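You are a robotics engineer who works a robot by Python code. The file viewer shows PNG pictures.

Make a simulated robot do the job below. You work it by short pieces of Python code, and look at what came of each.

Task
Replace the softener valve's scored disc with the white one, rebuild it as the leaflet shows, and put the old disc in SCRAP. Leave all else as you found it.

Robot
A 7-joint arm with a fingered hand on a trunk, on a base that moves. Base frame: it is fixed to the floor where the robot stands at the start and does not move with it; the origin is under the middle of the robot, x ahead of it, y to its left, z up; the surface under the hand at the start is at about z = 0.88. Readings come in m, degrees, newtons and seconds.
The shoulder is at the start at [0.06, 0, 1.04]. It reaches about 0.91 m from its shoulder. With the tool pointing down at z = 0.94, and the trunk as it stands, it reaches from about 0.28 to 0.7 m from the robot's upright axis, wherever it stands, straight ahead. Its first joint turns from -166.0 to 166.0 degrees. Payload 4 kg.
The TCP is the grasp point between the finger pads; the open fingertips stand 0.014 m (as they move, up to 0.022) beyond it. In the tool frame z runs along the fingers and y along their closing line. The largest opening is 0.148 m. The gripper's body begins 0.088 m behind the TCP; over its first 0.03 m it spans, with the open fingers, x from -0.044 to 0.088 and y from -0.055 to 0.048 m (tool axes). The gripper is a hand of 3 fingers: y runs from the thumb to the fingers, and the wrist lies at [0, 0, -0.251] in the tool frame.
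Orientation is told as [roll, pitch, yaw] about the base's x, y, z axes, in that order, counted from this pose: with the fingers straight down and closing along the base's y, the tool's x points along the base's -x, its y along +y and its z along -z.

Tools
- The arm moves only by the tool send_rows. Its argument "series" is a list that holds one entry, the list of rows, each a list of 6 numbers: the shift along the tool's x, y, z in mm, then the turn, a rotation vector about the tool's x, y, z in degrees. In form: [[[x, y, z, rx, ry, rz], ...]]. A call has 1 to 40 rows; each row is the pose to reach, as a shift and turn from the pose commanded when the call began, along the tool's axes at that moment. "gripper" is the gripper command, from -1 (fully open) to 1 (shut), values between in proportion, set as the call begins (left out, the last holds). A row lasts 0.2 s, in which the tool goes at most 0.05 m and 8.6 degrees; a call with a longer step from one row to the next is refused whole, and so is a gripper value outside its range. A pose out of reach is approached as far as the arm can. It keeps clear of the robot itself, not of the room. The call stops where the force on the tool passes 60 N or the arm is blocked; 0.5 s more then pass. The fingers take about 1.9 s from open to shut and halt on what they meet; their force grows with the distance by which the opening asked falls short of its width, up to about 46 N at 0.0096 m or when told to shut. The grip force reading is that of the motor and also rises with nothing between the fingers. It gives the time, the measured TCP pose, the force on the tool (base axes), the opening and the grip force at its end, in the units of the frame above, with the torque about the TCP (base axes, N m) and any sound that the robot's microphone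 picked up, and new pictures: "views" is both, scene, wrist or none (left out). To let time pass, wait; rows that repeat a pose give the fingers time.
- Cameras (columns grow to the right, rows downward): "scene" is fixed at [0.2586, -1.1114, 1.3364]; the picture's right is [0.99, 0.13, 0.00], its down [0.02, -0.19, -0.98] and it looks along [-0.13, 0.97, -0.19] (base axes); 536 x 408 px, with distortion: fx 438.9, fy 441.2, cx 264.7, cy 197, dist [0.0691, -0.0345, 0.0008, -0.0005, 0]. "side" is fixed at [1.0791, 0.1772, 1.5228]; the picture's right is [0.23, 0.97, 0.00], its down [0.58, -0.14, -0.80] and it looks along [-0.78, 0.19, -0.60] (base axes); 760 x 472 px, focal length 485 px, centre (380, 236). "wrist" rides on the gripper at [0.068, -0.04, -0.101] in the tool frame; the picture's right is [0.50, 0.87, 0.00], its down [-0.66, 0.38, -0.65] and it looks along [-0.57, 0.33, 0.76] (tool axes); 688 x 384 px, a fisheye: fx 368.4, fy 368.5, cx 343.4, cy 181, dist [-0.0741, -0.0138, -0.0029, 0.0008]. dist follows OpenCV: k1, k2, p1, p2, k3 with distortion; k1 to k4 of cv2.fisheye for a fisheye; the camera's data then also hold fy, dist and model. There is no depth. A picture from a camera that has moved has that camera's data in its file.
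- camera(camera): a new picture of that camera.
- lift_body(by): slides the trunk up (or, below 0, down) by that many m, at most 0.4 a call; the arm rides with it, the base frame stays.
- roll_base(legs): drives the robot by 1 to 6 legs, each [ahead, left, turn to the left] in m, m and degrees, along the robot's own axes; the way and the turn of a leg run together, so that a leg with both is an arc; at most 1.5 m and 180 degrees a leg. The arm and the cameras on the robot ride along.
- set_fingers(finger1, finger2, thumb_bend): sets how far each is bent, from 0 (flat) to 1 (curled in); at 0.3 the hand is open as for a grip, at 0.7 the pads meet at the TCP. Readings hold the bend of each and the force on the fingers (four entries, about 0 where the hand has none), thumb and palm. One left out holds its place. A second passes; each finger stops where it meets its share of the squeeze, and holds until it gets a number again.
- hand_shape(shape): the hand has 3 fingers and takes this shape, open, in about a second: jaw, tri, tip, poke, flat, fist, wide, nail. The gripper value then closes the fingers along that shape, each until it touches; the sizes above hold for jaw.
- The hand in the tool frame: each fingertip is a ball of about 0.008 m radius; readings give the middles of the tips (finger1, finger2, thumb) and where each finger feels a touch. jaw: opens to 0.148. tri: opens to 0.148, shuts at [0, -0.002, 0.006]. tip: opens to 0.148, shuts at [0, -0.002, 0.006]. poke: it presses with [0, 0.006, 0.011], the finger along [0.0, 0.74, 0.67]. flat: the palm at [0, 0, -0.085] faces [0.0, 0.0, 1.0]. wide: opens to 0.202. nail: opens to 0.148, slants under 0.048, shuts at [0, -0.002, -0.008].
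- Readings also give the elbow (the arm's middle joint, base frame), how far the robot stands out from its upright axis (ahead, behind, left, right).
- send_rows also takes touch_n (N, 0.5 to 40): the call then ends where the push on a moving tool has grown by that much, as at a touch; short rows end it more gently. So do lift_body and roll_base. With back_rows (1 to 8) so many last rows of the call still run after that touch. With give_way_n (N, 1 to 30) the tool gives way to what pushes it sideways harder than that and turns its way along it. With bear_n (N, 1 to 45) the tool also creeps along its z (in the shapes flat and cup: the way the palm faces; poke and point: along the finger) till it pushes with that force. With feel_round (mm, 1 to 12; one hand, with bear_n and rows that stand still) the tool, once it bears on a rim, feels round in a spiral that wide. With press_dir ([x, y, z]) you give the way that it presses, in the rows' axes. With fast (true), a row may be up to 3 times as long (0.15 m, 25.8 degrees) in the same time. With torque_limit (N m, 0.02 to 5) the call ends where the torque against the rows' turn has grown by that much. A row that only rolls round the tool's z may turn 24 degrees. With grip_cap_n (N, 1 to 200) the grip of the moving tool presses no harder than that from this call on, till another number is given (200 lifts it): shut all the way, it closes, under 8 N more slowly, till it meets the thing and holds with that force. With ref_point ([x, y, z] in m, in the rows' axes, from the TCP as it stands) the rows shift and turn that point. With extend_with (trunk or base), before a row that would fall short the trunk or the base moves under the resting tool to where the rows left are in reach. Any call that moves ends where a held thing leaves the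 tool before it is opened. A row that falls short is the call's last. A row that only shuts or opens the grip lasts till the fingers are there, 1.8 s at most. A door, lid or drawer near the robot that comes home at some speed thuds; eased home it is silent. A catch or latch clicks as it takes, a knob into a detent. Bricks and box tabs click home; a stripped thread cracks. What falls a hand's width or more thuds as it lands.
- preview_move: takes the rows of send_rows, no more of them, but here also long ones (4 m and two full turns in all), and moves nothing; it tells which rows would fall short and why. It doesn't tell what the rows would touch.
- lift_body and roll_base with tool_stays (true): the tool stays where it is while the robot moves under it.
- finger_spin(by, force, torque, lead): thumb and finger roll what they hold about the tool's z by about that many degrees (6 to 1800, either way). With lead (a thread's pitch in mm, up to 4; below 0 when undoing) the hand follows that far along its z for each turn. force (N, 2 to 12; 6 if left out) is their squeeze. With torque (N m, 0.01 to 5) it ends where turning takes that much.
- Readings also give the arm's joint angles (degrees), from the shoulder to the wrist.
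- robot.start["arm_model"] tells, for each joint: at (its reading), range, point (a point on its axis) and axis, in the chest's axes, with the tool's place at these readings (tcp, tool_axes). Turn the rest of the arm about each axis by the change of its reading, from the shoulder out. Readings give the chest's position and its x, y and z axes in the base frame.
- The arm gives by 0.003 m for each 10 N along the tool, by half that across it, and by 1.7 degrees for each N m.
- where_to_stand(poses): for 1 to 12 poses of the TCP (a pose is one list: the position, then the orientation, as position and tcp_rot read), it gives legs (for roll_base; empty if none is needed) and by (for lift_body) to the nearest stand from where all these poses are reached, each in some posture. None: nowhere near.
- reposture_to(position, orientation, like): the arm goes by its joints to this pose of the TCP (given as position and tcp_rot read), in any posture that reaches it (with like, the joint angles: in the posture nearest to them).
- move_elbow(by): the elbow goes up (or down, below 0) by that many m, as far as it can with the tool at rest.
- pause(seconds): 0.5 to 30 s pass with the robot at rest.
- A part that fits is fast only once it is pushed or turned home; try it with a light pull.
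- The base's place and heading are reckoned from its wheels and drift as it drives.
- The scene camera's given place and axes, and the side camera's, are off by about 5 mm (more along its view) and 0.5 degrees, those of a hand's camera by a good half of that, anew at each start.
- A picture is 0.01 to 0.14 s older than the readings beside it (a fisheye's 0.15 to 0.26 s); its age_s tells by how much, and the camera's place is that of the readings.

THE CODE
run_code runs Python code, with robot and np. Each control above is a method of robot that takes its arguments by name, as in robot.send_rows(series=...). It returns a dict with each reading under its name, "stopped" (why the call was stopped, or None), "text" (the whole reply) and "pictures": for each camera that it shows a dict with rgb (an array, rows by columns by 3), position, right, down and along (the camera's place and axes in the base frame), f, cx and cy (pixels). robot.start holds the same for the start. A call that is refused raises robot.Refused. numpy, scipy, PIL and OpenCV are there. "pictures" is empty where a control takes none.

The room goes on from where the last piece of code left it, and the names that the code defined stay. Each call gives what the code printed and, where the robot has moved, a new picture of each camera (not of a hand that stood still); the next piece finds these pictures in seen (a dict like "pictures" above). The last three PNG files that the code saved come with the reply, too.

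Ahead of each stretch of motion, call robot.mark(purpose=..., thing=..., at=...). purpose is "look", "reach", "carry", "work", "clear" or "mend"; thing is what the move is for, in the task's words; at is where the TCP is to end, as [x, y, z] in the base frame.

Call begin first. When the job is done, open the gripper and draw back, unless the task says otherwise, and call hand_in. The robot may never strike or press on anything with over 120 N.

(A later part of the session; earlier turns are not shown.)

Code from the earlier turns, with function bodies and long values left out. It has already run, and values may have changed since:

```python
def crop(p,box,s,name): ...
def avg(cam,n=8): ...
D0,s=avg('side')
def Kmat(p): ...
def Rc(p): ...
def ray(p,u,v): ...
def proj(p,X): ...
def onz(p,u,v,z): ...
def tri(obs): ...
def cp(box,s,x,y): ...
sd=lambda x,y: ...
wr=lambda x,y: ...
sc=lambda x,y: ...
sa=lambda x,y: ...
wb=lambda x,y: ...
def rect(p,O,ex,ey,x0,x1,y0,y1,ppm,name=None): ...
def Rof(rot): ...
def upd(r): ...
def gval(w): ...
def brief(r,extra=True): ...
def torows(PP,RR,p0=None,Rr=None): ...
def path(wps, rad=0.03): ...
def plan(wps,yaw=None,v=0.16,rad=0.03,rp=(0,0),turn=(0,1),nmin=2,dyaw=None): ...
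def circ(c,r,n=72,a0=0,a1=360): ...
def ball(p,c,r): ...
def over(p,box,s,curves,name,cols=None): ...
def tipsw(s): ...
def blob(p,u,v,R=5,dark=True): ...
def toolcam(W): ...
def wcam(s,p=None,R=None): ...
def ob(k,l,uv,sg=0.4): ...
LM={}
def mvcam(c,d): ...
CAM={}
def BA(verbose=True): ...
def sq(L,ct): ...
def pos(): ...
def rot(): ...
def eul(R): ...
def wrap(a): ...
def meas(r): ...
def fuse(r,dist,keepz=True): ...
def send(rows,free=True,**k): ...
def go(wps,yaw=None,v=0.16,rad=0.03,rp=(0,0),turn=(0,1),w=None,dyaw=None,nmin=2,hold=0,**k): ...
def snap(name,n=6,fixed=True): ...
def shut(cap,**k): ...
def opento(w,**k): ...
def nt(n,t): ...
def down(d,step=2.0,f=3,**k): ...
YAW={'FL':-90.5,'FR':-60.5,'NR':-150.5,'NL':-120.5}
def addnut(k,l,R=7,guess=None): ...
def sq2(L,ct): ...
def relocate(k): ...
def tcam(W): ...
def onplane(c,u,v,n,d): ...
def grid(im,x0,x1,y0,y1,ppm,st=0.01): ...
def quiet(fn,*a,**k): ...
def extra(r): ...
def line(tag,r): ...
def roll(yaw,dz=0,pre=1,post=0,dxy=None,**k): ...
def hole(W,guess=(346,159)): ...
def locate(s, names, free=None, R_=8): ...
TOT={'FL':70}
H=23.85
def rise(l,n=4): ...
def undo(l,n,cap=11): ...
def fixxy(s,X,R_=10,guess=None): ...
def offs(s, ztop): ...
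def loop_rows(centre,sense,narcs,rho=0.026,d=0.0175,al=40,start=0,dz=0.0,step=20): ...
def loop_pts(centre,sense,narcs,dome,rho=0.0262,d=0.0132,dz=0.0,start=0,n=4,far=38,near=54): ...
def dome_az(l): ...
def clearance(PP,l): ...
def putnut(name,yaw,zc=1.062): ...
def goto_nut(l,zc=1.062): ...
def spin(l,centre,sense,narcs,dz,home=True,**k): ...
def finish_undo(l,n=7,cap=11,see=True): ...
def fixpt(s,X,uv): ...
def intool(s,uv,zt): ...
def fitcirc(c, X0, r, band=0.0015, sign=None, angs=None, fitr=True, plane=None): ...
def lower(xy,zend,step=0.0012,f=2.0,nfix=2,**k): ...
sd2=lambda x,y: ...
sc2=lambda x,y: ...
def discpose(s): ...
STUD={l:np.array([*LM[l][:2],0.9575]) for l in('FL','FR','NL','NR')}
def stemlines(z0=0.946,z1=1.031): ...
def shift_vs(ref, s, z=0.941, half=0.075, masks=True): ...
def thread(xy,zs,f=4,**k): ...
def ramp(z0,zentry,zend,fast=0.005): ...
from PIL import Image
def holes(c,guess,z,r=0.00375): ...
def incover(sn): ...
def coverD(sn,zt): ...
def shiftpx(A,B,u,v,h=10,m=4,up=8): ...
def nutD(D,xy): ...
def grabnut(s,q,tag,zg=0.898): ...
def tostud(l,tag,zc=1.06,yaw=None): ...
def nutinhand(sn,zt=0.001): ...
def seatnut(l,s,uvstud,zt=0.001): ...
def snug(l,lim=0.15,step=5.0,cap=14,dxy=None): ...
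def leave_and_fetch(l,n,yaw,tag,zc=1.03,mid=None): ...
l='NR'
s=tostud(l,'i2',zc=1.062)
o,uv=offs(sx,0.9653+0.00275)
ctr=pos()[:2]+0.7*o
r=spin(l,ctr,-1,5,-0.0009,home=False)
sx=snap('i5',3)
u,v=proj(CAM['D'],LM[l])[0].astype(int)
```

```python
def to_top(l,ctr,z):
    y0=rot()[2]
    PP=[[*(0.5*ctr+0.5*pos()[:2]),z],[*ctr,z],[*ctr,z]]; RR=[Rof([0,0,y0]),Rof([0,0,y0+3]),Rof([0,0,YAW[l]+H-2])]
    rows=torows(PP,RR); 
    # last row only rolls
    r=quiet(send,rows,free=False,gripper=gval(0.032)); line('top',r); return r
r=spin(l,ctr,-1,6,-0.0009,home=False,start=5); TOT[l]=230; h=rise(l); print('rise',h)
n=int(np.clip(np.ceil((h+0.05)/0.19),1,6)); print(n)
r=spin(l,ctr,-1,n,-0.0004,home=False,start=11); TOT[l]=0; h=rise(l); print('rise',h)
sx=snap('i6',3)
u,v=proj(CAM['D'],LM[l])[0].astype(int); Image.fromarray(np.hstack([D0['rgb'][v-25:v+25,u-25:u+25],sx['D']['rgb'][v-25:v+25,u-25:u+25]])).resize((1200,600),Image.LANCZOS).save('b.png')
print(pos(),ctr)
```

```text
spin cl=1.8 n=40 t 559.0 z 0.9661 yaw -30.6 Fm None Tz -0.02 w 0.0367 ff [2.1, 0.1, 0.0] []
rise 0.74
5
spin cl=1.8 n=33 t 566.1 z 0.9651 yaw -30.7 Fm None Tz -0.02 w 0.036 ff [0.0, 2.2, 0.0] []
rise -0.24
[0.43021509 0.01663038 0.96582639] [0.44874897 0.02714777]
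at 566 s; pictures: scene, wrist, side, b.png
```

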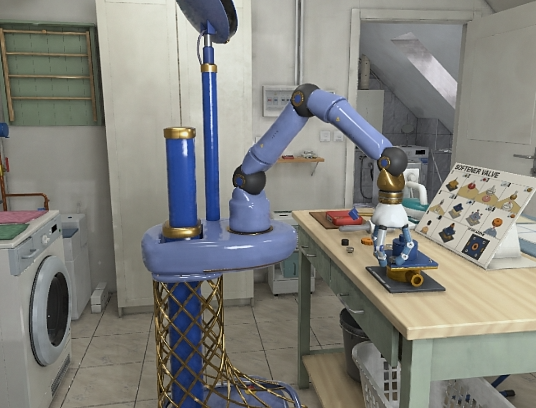

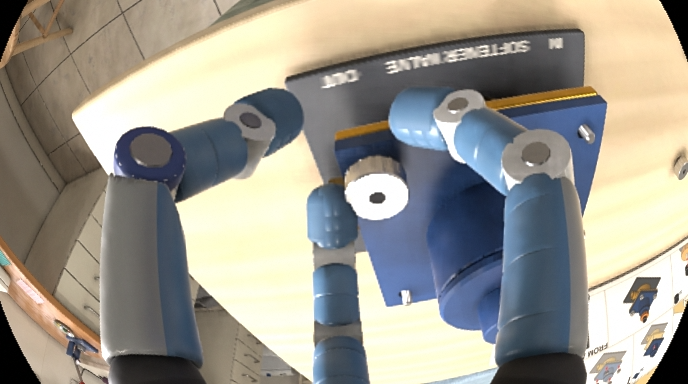

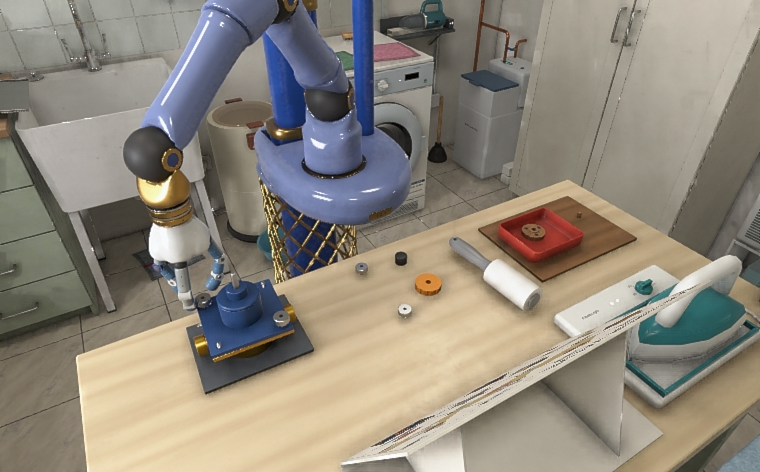

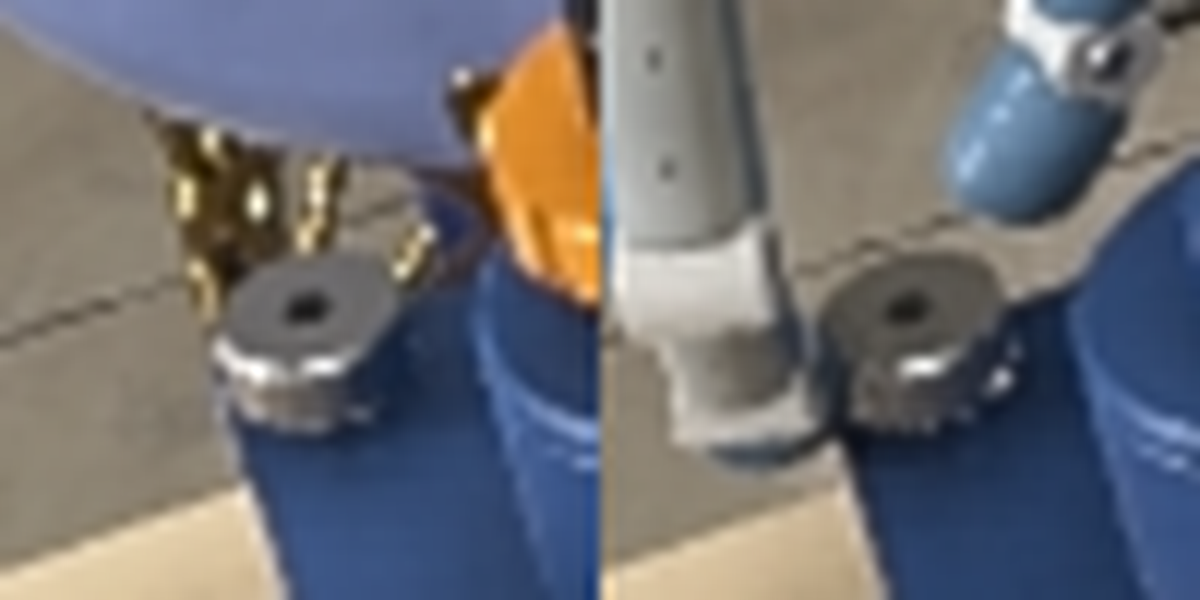

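```python
def to_top(l,ctr,z):
    y0=rot()[2]; y1=YAW[l]+H-3
    PP=[[*(0.5*ctr+0.5*pos()[:2]),z],[*ctr,z],[*ctr,z],[*ctr,z]]; RR=[Rof([0,0,y]) for y in (y0,y0+(y1-y0)*0.25,y0+(y1-y0)*0.63,y1)]
    r=quiet(send,torows(PP,RR),free=False); line('top',r); return r
r=to_top(l,ctr,0.9658)
r=snug(l)
sx=snap('i7',3); crop(sx['W'],(230,30,460,260),4,'a.png'); print(rise(l))
```

```text
top t 567.3 z 0.9655 yaw -9.4 Fm None Tz 0.01 w 0.0358 ff [0.0, 0.1, 0.0] []
snug t 571.2 z 0.965 yaw -54.1 Fm [-0.65, 0.03, 0.34] Tz 0.11 w 0.0208 ff [14.1, 12.3, 11.4] []
   None
-0.15
at 571 s; pictures: scene, wrist, side, a.png
```

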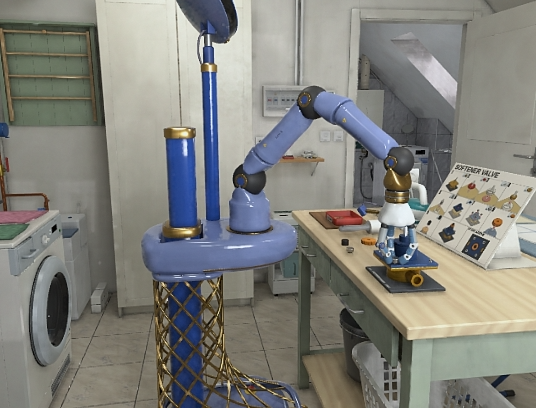

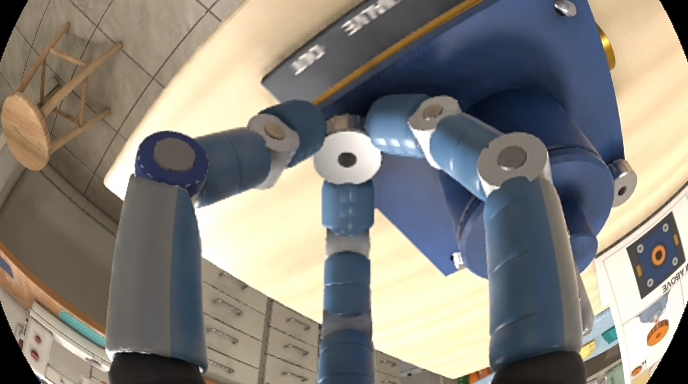

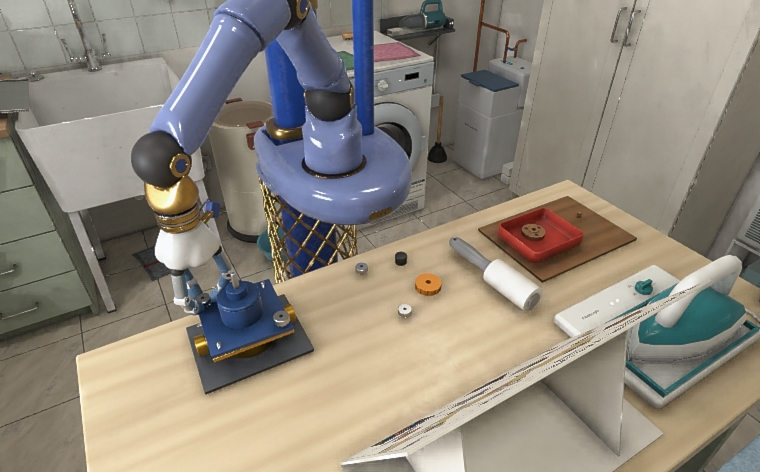

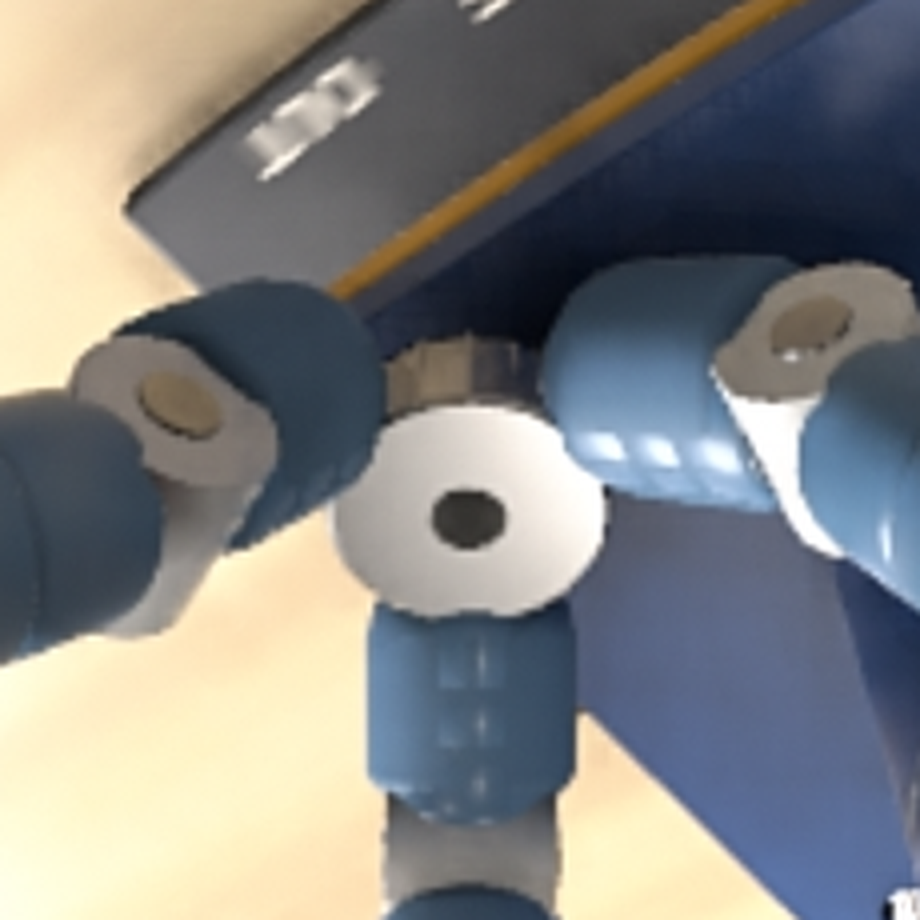

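```python
r=roll(YAW[l]+8,dz=0.0002,pre=1,gripper=gval(0.032)); line('back',r)
r=snug(l)
sx=snap('i8',3); crop(sx['W'],(230,30,460,260),4,'a.png'); print(rise(l))
```

```text
back t 573.1 z 0.9651 yaw -22.5 Fm None Tz -0.01 w 0.0315 ff [0.0, 0.0, 0.0] []
snug t 576.4 z 0.9647 yaw -53.0 Fm None Tz 0.18 w 0.0203 ff [11.3, 16.2, 12.7] ['stopped in row 9: the torque grew by the amount asked; the commanded pose is now the measured one']
   stopped in row 9: the torque grew by the amount asked; the commanded pose is now the measured one
-0.13
at 576 s; pictures: scene, wrist, side, a.png
```

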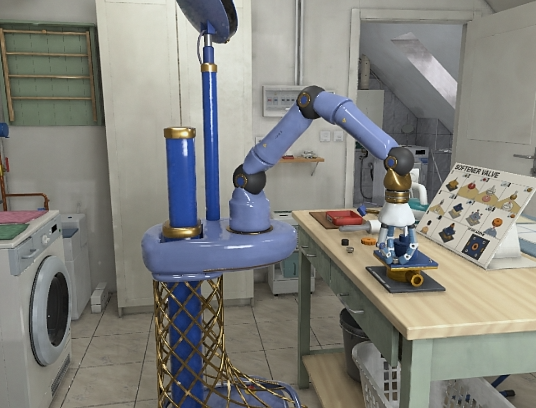

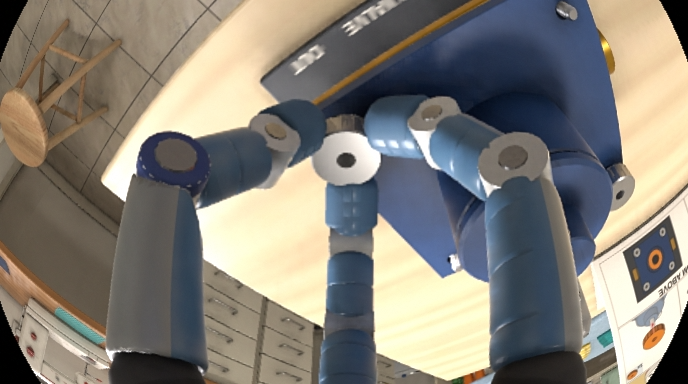

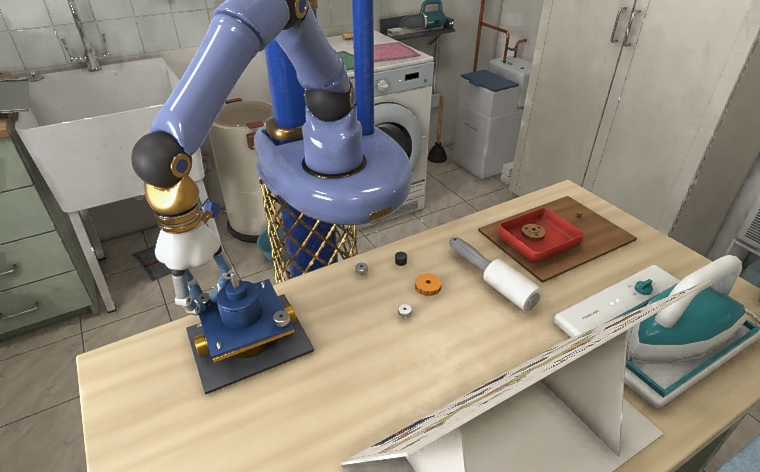

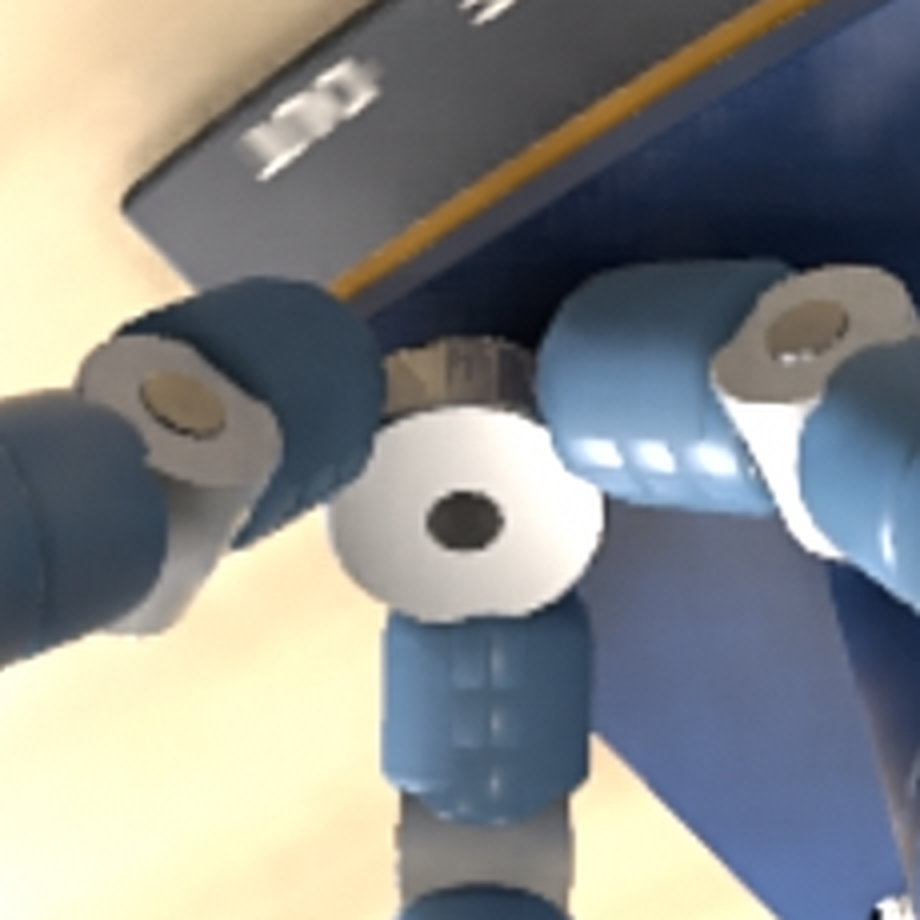

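```python
s,q=leave_and_fetch('NR','n2',-46,'j0',zc=1.072)
sx=grabnut(s,q,'j1'); ZT=pos()[2]-0.8968
l='FR'
s=tostud(l,'j2',zc=1.062)
print(ZT,nutinhand(s,ZT), proj(wcam(s),STUD[l]))
over(wcam(s),(305,70,385,150),10,[np.array([STUD[l]]),circ([*LM[l][:2],0.949],0.00375,24),circ([*LM[l][:2],0.9575],0.002,16)],'b.png')
```

```text
t=577.5 pos=[0.4473, 0.0273, 0.9646] rot=[0.2, -0.4, -53.1] F=[-0.2, -0.3, -0.8] T=[0.0, 0.0, 0.0] w=0.036 gf=0.1 ff=[0.0, 0.0, 0.0, 0.1, 0.0, 0.0] j7=-78.4 stopped=None
   | mean force: [0.66, 1.38, 0.34]
   | joints allow a turn about the tool's z of: [280.0, -140.0]
   est [0.4487 0.0271 0.9653] [  0.2  -0.3 -53. ] meas-est mm [-0.3  0.4  0.1]
final rise NR -0.04
t=581.4 pos=[0.4886, 0.3639, 0.9234] rot=[0.0, -0.3, -46.5] F=[-1.2, 1.6, -0.3] T=[0.03, 0.0, -0.01] w=0.0362 gf=0.0 ff=[0.0, 0.1, 0.1, 0.1, 0.0, 0.0] j7=-40.8 stopped=None
   | mean force: [0.5, -0.52, 0.33]
   | joints allow a turn about the tool's z of: [260.0, -180.0]
   est [0.4888 0.3639 0.924 ] [  0.   -0.1 -46.2] meas-est mm [ 0.2 -0.2  0. ]
nut off mm [ 1.4 -1.1]
t=582.6 pos=[0.4887, 0.3622, 0.8982] rot=[0.0, -0.2, -46.5] F=[-0.2, -0.5, -0.6] T=[0.01, 0.01, 0.01] w=0.0362 gf=0.0 ff=[0.1, 0.1, 0.0, 0.0, 0.0, 0.1] j7=-41.1 stopped=None
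   | joints allow a turn about the tool's z of: [260.0, -180.0]
   est [0.4895 0.3629 0.8984] [  0.   -0.1 -46.3] meas-est mm [-0.4 -0.3  0.5]
t=584.1 pos=[0.4887, 0.3622, 0.8982] rot=[0.0, -0.3, -46.5] F=[0.2, 0.1, 0.0] T=[0.0, 0.03, 0.0] w=0.0218 gf=10.8 ff=[10.0, 9.2, 0.0, 0.0, 9.6, 0.0] j7=-41.1 stopped=None
   | mean force: [-0.17, -0.06, 0.23]
   | touch: [[0.0114, 0.0064, 0.0055], [-0.0098, 0.0047, 0.0048], [0.001, -0.0124, 0.0056]]
   | joints allow a turn about the tool's z of: [260.0, -180.0]
   est [0.4895 0.3629 0.8984] [  0.   -0.1 -46.3] meas-est mm [-0.4 -0.4  0.5]
hole uv [347.7 156.2]
t=588.1 pos=[0.5469, 0.0524, 0.9961] rot=[0.1, 0.1, -38.7] F=[0.2, 0.5, -0.6] T=[0.04, 0.01, -0.02] w=0.0216 gf=10.9 ff=[10.4, 8.1, 0.0, 0.0, 10.1, 0.0] j7=-81.2 stopped=None
   | mean force: [0.1, 0.18, -0.91]
   | touch: [[0.012, 0.0056, 0.0053], [-0.0099, 0.0051, 0.0056], [0.0001, -0.0123, 0.0043]]
   | joints allow a turn about the tool's z of: [270.0, -100.0]
   est [0.5471 0.0524 0.9968] [  0.    0.  -38.7] meas-est mm [ 0.4  0.1 -0.1]
0.0015708157471197026 (array([348.5, 155. ]), array([1.42, 0.3 ]), np.float64(3.18), array([1.43, 0.3 ]), np.float64(12.1), array([0.7 , 0.03, 4.77])) [[344.679263  103.3149566]]
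at 588 s; pictures: scene, wrist, side, b.png
```

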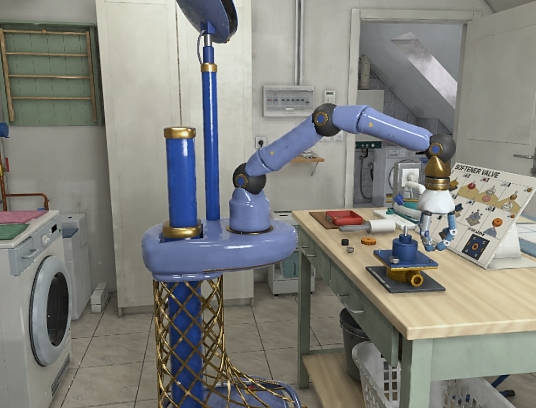

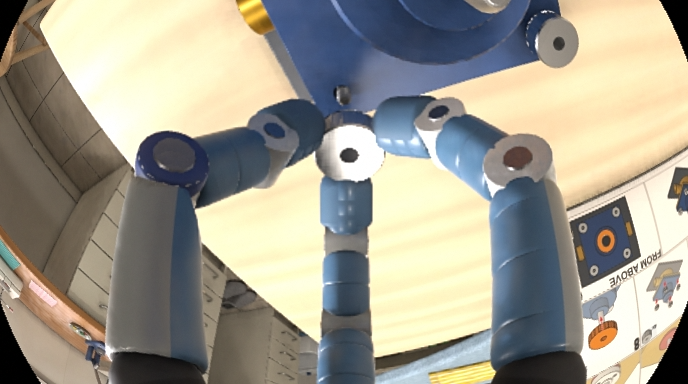

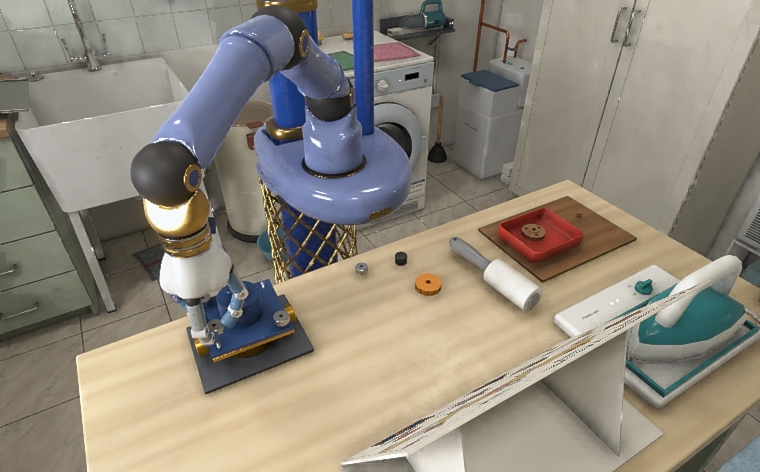

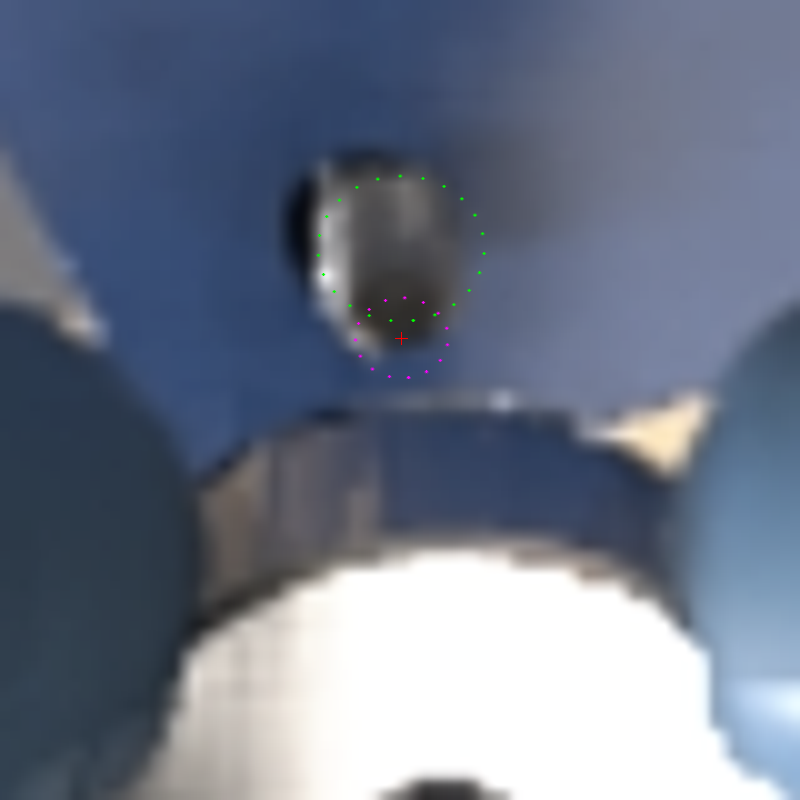

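```python
r=seatnut(l,s,(343.7,100.8),zt=0.0016); assert r['stopped'] and pos()[2]<0.9715
robot.mark(purpose='work',thing='thumb nut',at=[*STUD[l][:2],0.9665])
TOT[l]=1080; print('rise',rise(l))
d=STUD[l][:2]-pos()[:2]; print('hand off',d*1e3)
# turn about the nut's own axis
a=np.radians(YAW[l]-H-rot()[2]); Rz=np.array([[np.cos(a),-np.sin(a)],[np.sin(a),np.cos(a)]]); dxy=d-Rz@d
def rollabout(yaw,dz,dxy,post=1,**k):
    y0=rot()[2]; n=int(np.ceil(abs(yaw-y0)/8.4)); p0=pos()
    PP=[p0+np.r_[dxy,dz]*(i+1)/n for i in range(n)]; RR=[Rof([0,0,y0+(yaw-y0)*(i+1)/n]) for i in range(n)]
    rows=torows(PP,RR); rows+=[rows[-1]]*post
    return quiet(send,rows,free=False,**k)
r=rollabout(YAW[l]-H,-0.0009,dxy,post=2,torque_limit=0.12); line('start',r); print(r['stopped']); print('rise',rise(l))
sx=snap('j3',3); crop(sx['W'],(230,30,460,260),4,'a.png')
u,v=proj(CAM['D'],LM[l])[0].astype(int); crop(sx['D'],(u-25,v-25,u+25,v+25),12,'b.png')
```

```text
xy correction mm [1.3  0.23]
in hand [1.38 0.23 1.6 ]
t=591.0 pos=[0.5441, 0.0513, 0.9695] rot=[0.1, 0.1, -38.7] F=[2.3, 0.2, 0.0] T=[0.02, -0.04, 0.0] w=0.0213 gf=11.5 ff=[10.6, 8.6, 0.0, 0.0, 9.7, 0.1] j7=-81.6 stopped=stopped in row 12: the force on the tool changed by as much as was asked; the commanded pose now lies on the row's line, as far along as the tool got
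   | touch: [[0.0111, 0.0067, 0.0047], [-0.011, 0.005, 0.0059], [0.0011, -0.0122, 0.0047]]
   | joints allow a turn about the tool's z of: [280.0, -100.0]
   | stopped in row 12: the force on the tool changed by as much as was asked; the commanded pose now lies on the row's line, as far along as the tool got
   est [0.5451 0.0515 0.9706] [  0.    0.  -38.7] meas-est mm [0. 0. 0.]
rise 3.59
hand off [-0.9320177   1.04063374]
start t 592.7 z 0.9702 yaw -84.4 Fm [2.59, 0.53, -0.6] Tz 0.0 w 0.0213 ff [11.4, 7.9, 8.9] []
None
rise 4.7
at 593 s; pictures: scene, wrist, side, a.png, b.png
```

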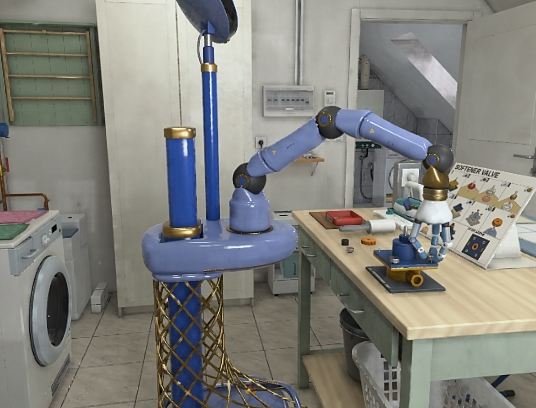

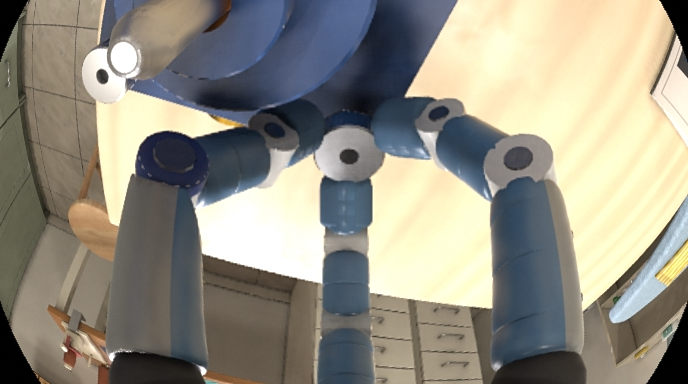

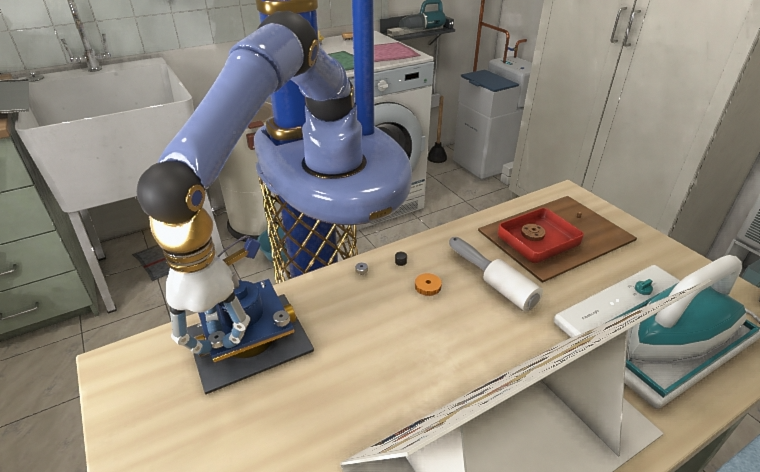

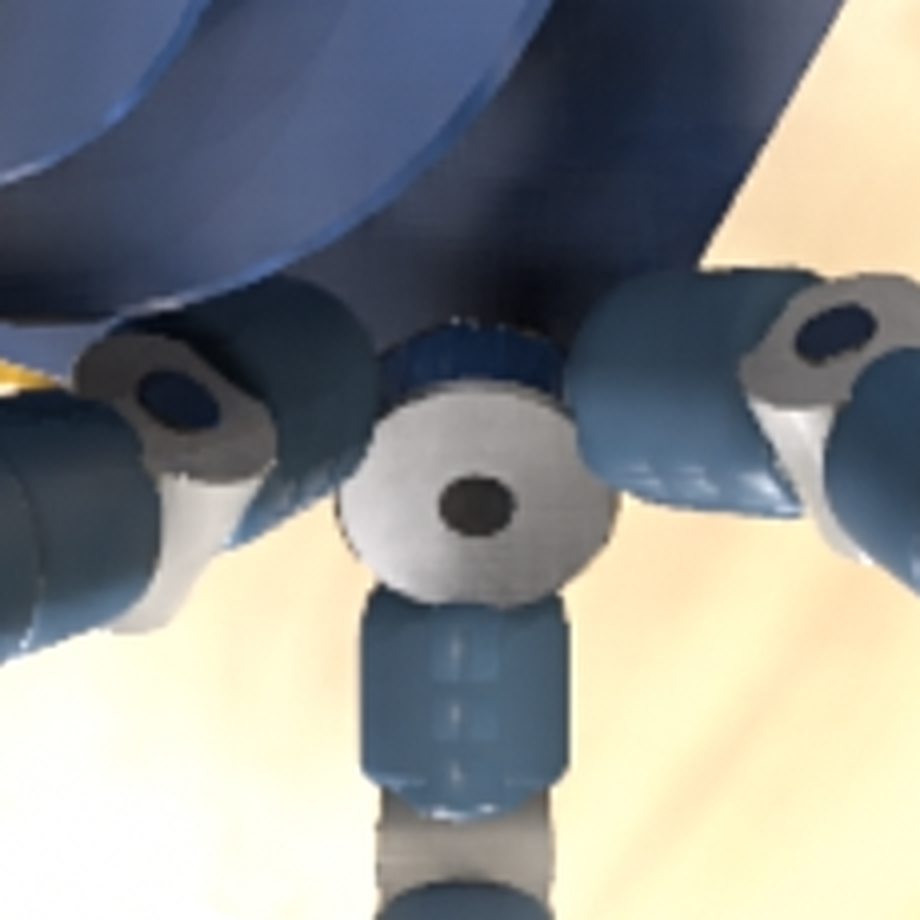

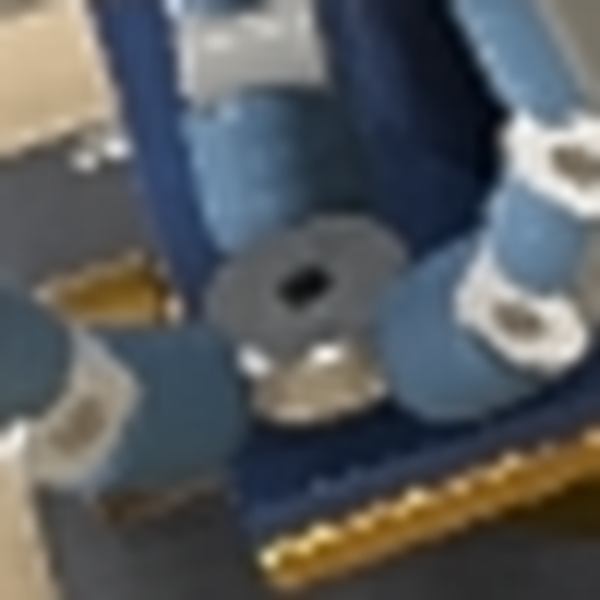

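```python
r=quiet(opento,0.032); line('open',r); print('rise',rise(l))
sx=snap('j4',4); o,uv=offs(sx,0.9684); print(o*1e3,uv,pos(),STUD[l][:2]-pos()[:2]); crop(sx['W'],(230,30,460,260),4,'a.png')
u,v=proj(CAM['D'],LM[l])[0].astype(int); Image.fromarray(np.hstack([D0['rgb'][v-25:v+25,u-25:u+25],sx['D']['rgb'][v-25:v+25,u-25:u+25]])).resize((1200,600),Image.LANCZOS).save('b.png')
```

```text
open t 594.1 z 0.9693 yaw -84.3 Fm [0.89, 0.16, -0.24] Tz 0.01 w 0.0318 ff [0.1, 0.0, 0.1] []
rise 3.21
[1.0588786  2.08487833] [352.  155.6] [0.5460728  0.05084433 0.96969991] [9.38375316e-05 1.39360611e-03]
at 594 s; pictures: scene, wrist, side, a.png, b.png
```

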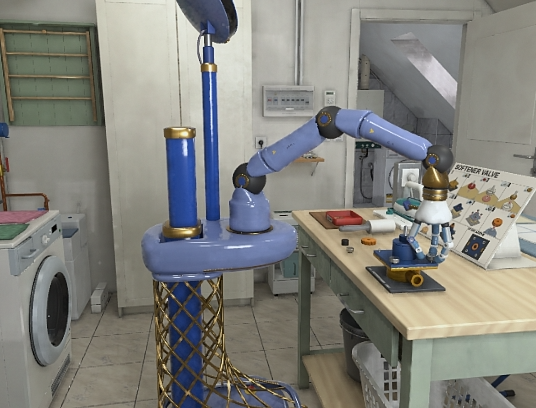

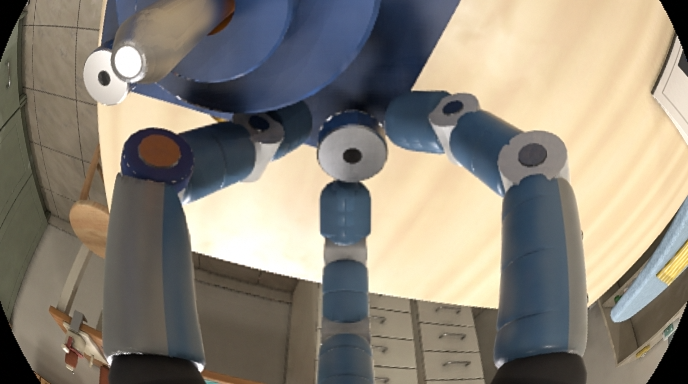

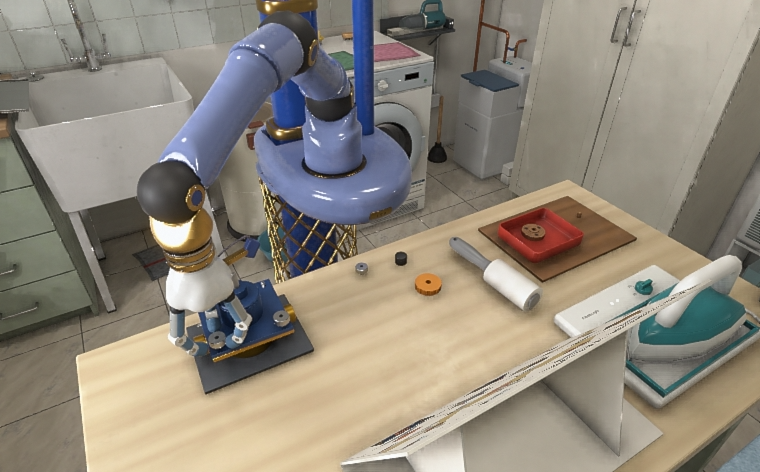

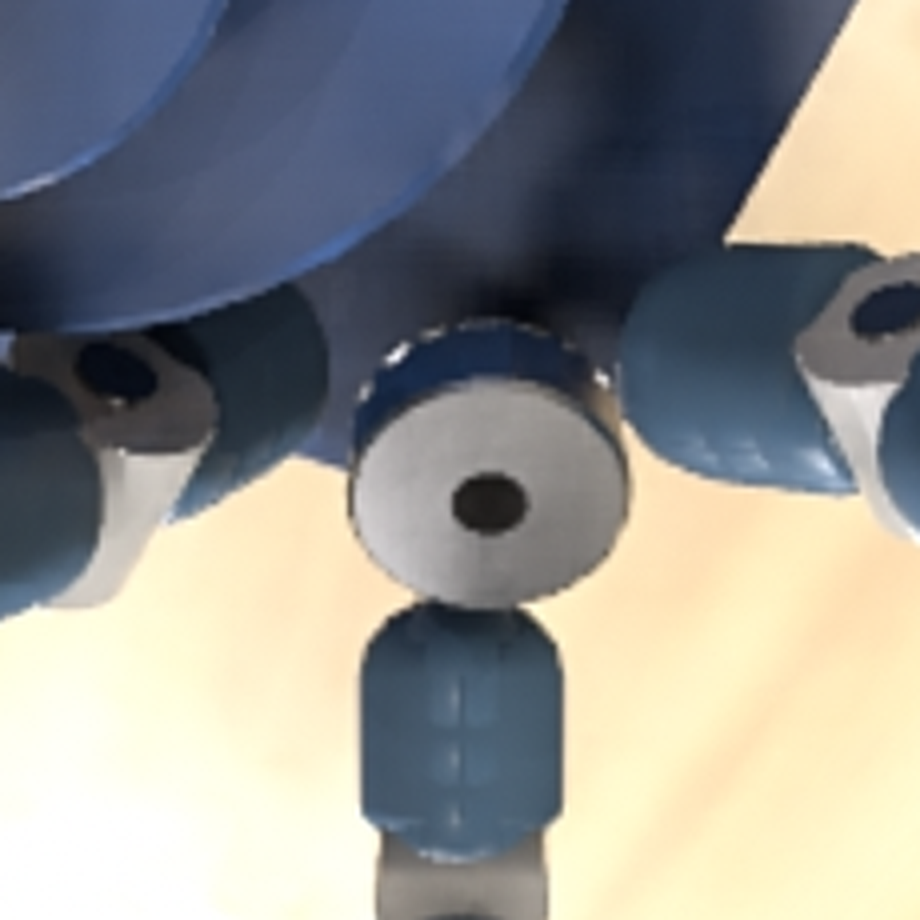

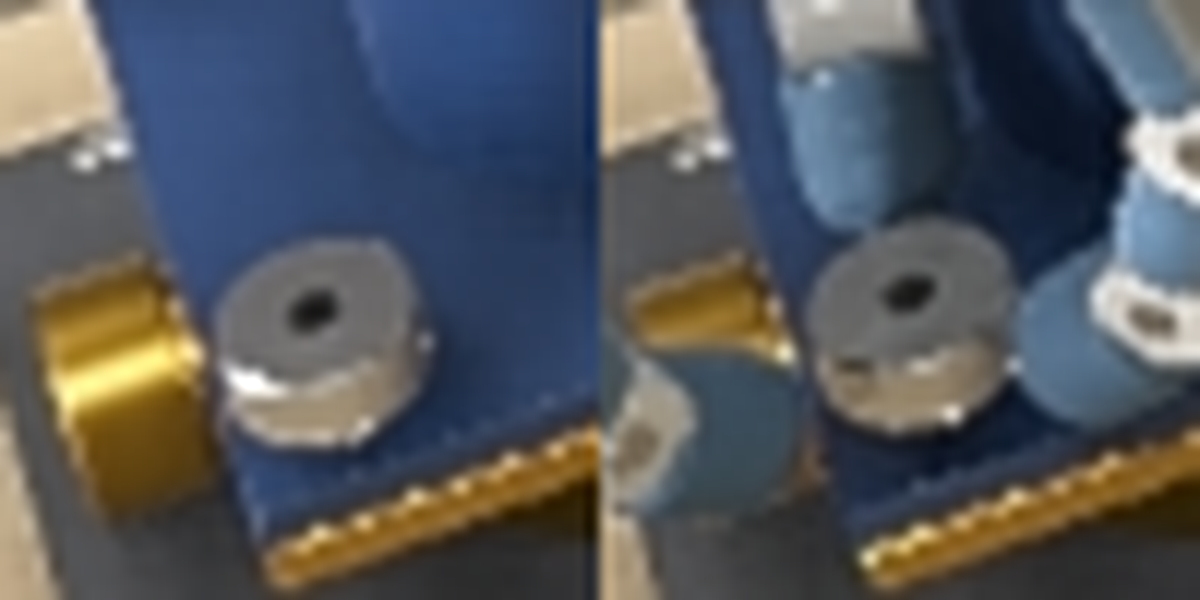

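```python
r=rollabout(YAW[l]+H,-0.0003,o*0.9,post=0); line('back',r)
r=roll(YAW[l]-H,dz=-0.001,pre=1,post=2,gripper=1.0,grip_cap_n=10,torque_limit=0.12); line('turn',r); print(r['stopped']); print('rise',rise(l))
r=roll(YAW[l]+H,dz=0.0005,pre=1,gripper=gval(0.032)); line('back',r); h=rise(l); print('rise',h)
r=roll(YAW[l]-H,dz=-0.001,pre=1,post=1,gripper=1.0,grip_cap_n=10,torque_limit=0.12); line('turn',r); print(r['stopped']); print('rise',rise(l))
r=roll(YAW[l],dz=0.0003,pre=1,post=1,gripper=gval(0.036)); line('open',r); h=rise(l); print('rise',h)
sx=snap('j5',3,False); o,uv=offs(sx,0.9653+h/1000); print(o*1e3,uv,pos())
```

```text
back t 595.7 z 0.9694 yaw -36.4 Fm None Tz 0.01 w 0.0327 ff [0.0, 0.0, 0.0] []
turn t 597.7 z 0.9677 yaw -84.5 Fm [0.45, 0.34, 1.17] Tz 0.01 w 0.0218 ff [9.8, 8.3, 8.5] []
None
rise 3.02
back t 599.8 z 0.9686 yaw -36.4 Fm None Tz 0.01 w 0.0321 ff [0.0, 0.0, 0.0] []
rise 3.05
turn t 601.5 z 0.967 yaw -84.4 Fm None Tz 0.01 w 0.0218 ff [7.0, 7.8, 5.4] []
None
rise 2.9
open t 603.4 z 0.9675 yaw -60.2 Fm None Tz -0.04 w 0.0349 ff [0.1, 0.0, 0.0] []
rise 2.85
[-0.76816261 -0.09844088] [344.6 158.8] [0.54702574 0.05272024 0.96819989]
at 603 s; pictures: scene, wrist, side
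```

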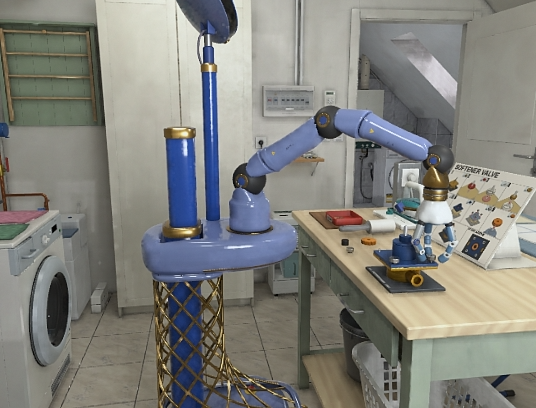

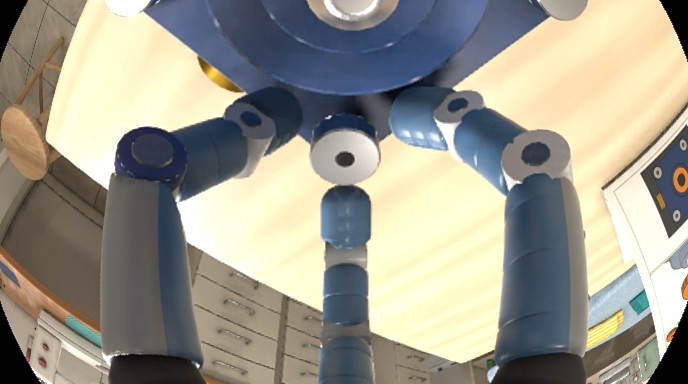

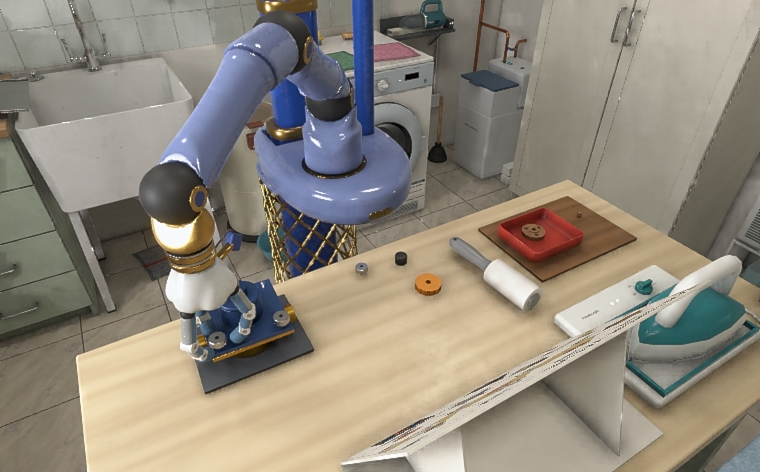

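```python
ctr=pos()[:2]+0.7*o
r=spin(l,ctr,-1,6,-0.001,home=False); TOT[l]=620; h1=rise(l); print('rise',h1); assert h1<2.4 and not r['stopped']
r=spin(l,ctr,-1,6,-0.001,home=False,start=6); TOT[l]=200; h=rise(l); print('rise',h)
sx=snap('j6',3)
u,v=proj(CAM['D'],LM[l])[0].astype(int); Image.fromarray(np.hstack([D0['rgb'][v-25:v+25,u-25:u+25],sx['D']['rgb'][v-25:v+25,u-25:u+25]])).resize((1200,600),Image.LANCZOS).save('b.png')
```

```text
spin cl=1.5 n=40 t 611.9 z 0.9666 yaw -60.4 Fm None Tz -0.09 w 0.0371 ff [0.0, 0.0, 5.5] []
rise 1.67
spin cl=1.5 n=40 t 620.4 z 0.9658 yaw -60.4 Fm None Tz -0.1 w 0.0361 ff [0.1, 0.0, 5.8] []
rise 0.88
at 620 s; pictures: scene, wrist, side, b.png
```

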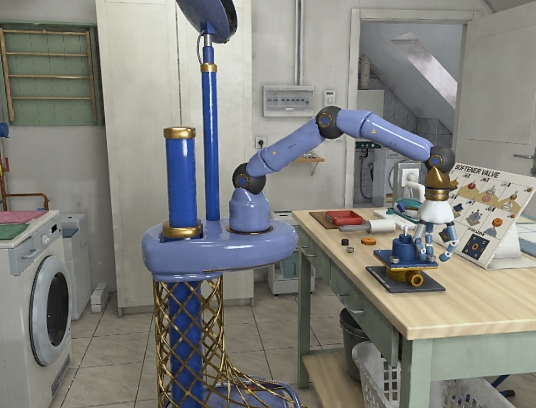

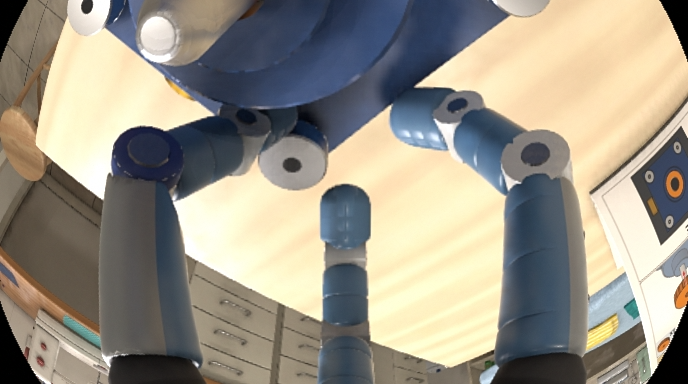

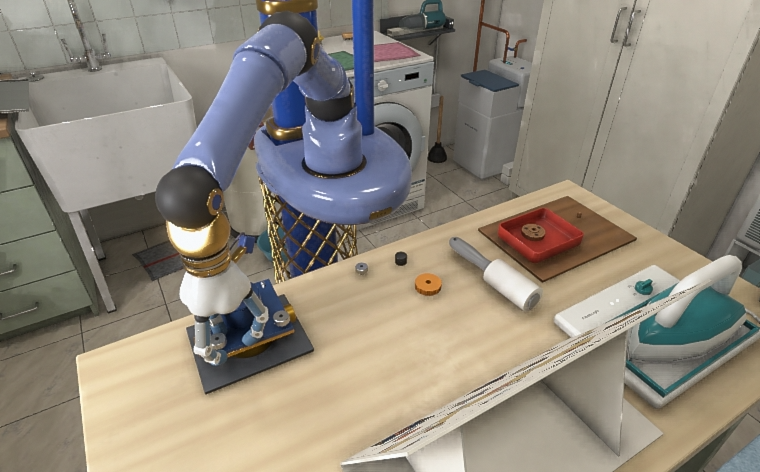

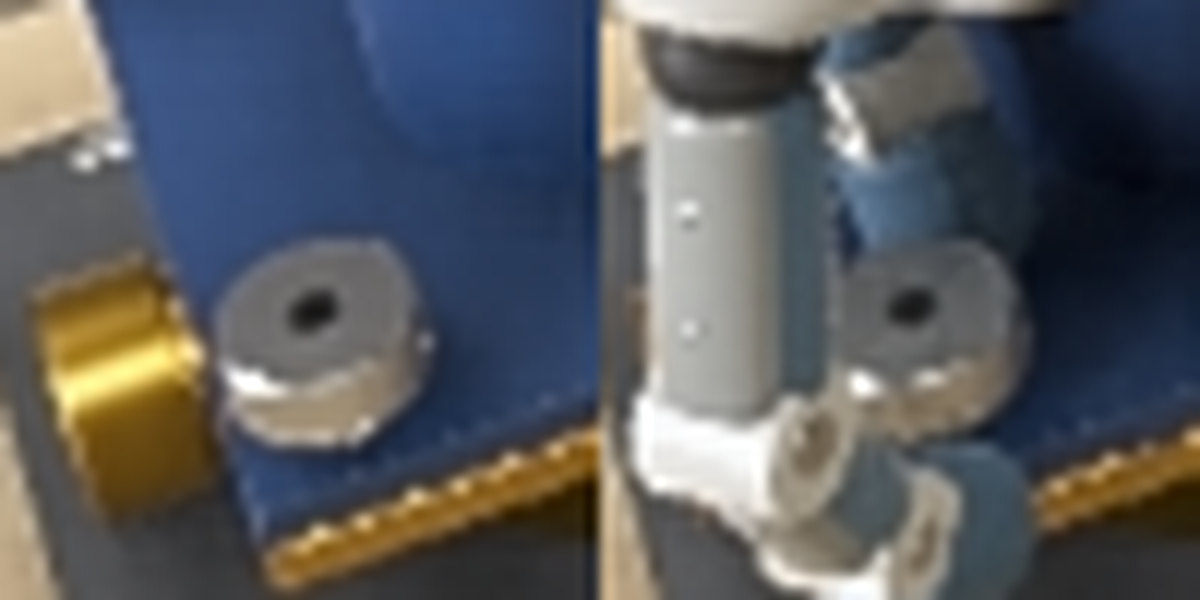

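```python
o2,uv=None,None
c=wcam(sx); X=onz(c,*blob(sx['W'],291,165,12),0.9662)[:2]; print('centre seen',(X-ctr)*1e3)
r=spin(l,ctr,-1,5,-0.0005,home=False,start=12); TOT[l]=0; h=rise(l); print('rise',h)
if h<0.3:
    r=to_top(l,ctr,0.9658); print('rise',rise(l))
    sx=snap('j7',3,False); print(offs(sx,0.9653))
    r=snug(l); print(rise(l))
```

```text
centre seen [2.77263668 0.98436199]
spin cl=1.5 n=33 t 627.3 z 0.965 yaw -60.2 Fm None Tz -0.03 w 0.0366 ff [2.5, 0.0, 0.0] []
rise -0.13
top t 628.5 z 0.9659 yaw -39.3 Fm None Tz 0.01 w 0.0365 ff [0.0, 0.0, 0.0] []
rise 0.02
(array([ 0.00022669, -0.00093642]), array([343.4, 160.3]))
snug t 633.5 z 0.9635 yaw -83.9 Fm [3.26, 2.17, -0.13] Tz 0.11 w 0.0217 ff [10.0, 16.8, 12.7] ['stopped in row 12: the torque grew by the amount asked; the commanded pose is now the measured one']
   stopped in row 12: the torque grew by the amount asked; the commanded pose is now the measured one
-0.05
at 634 s; pictures: scene, wrist, side
```

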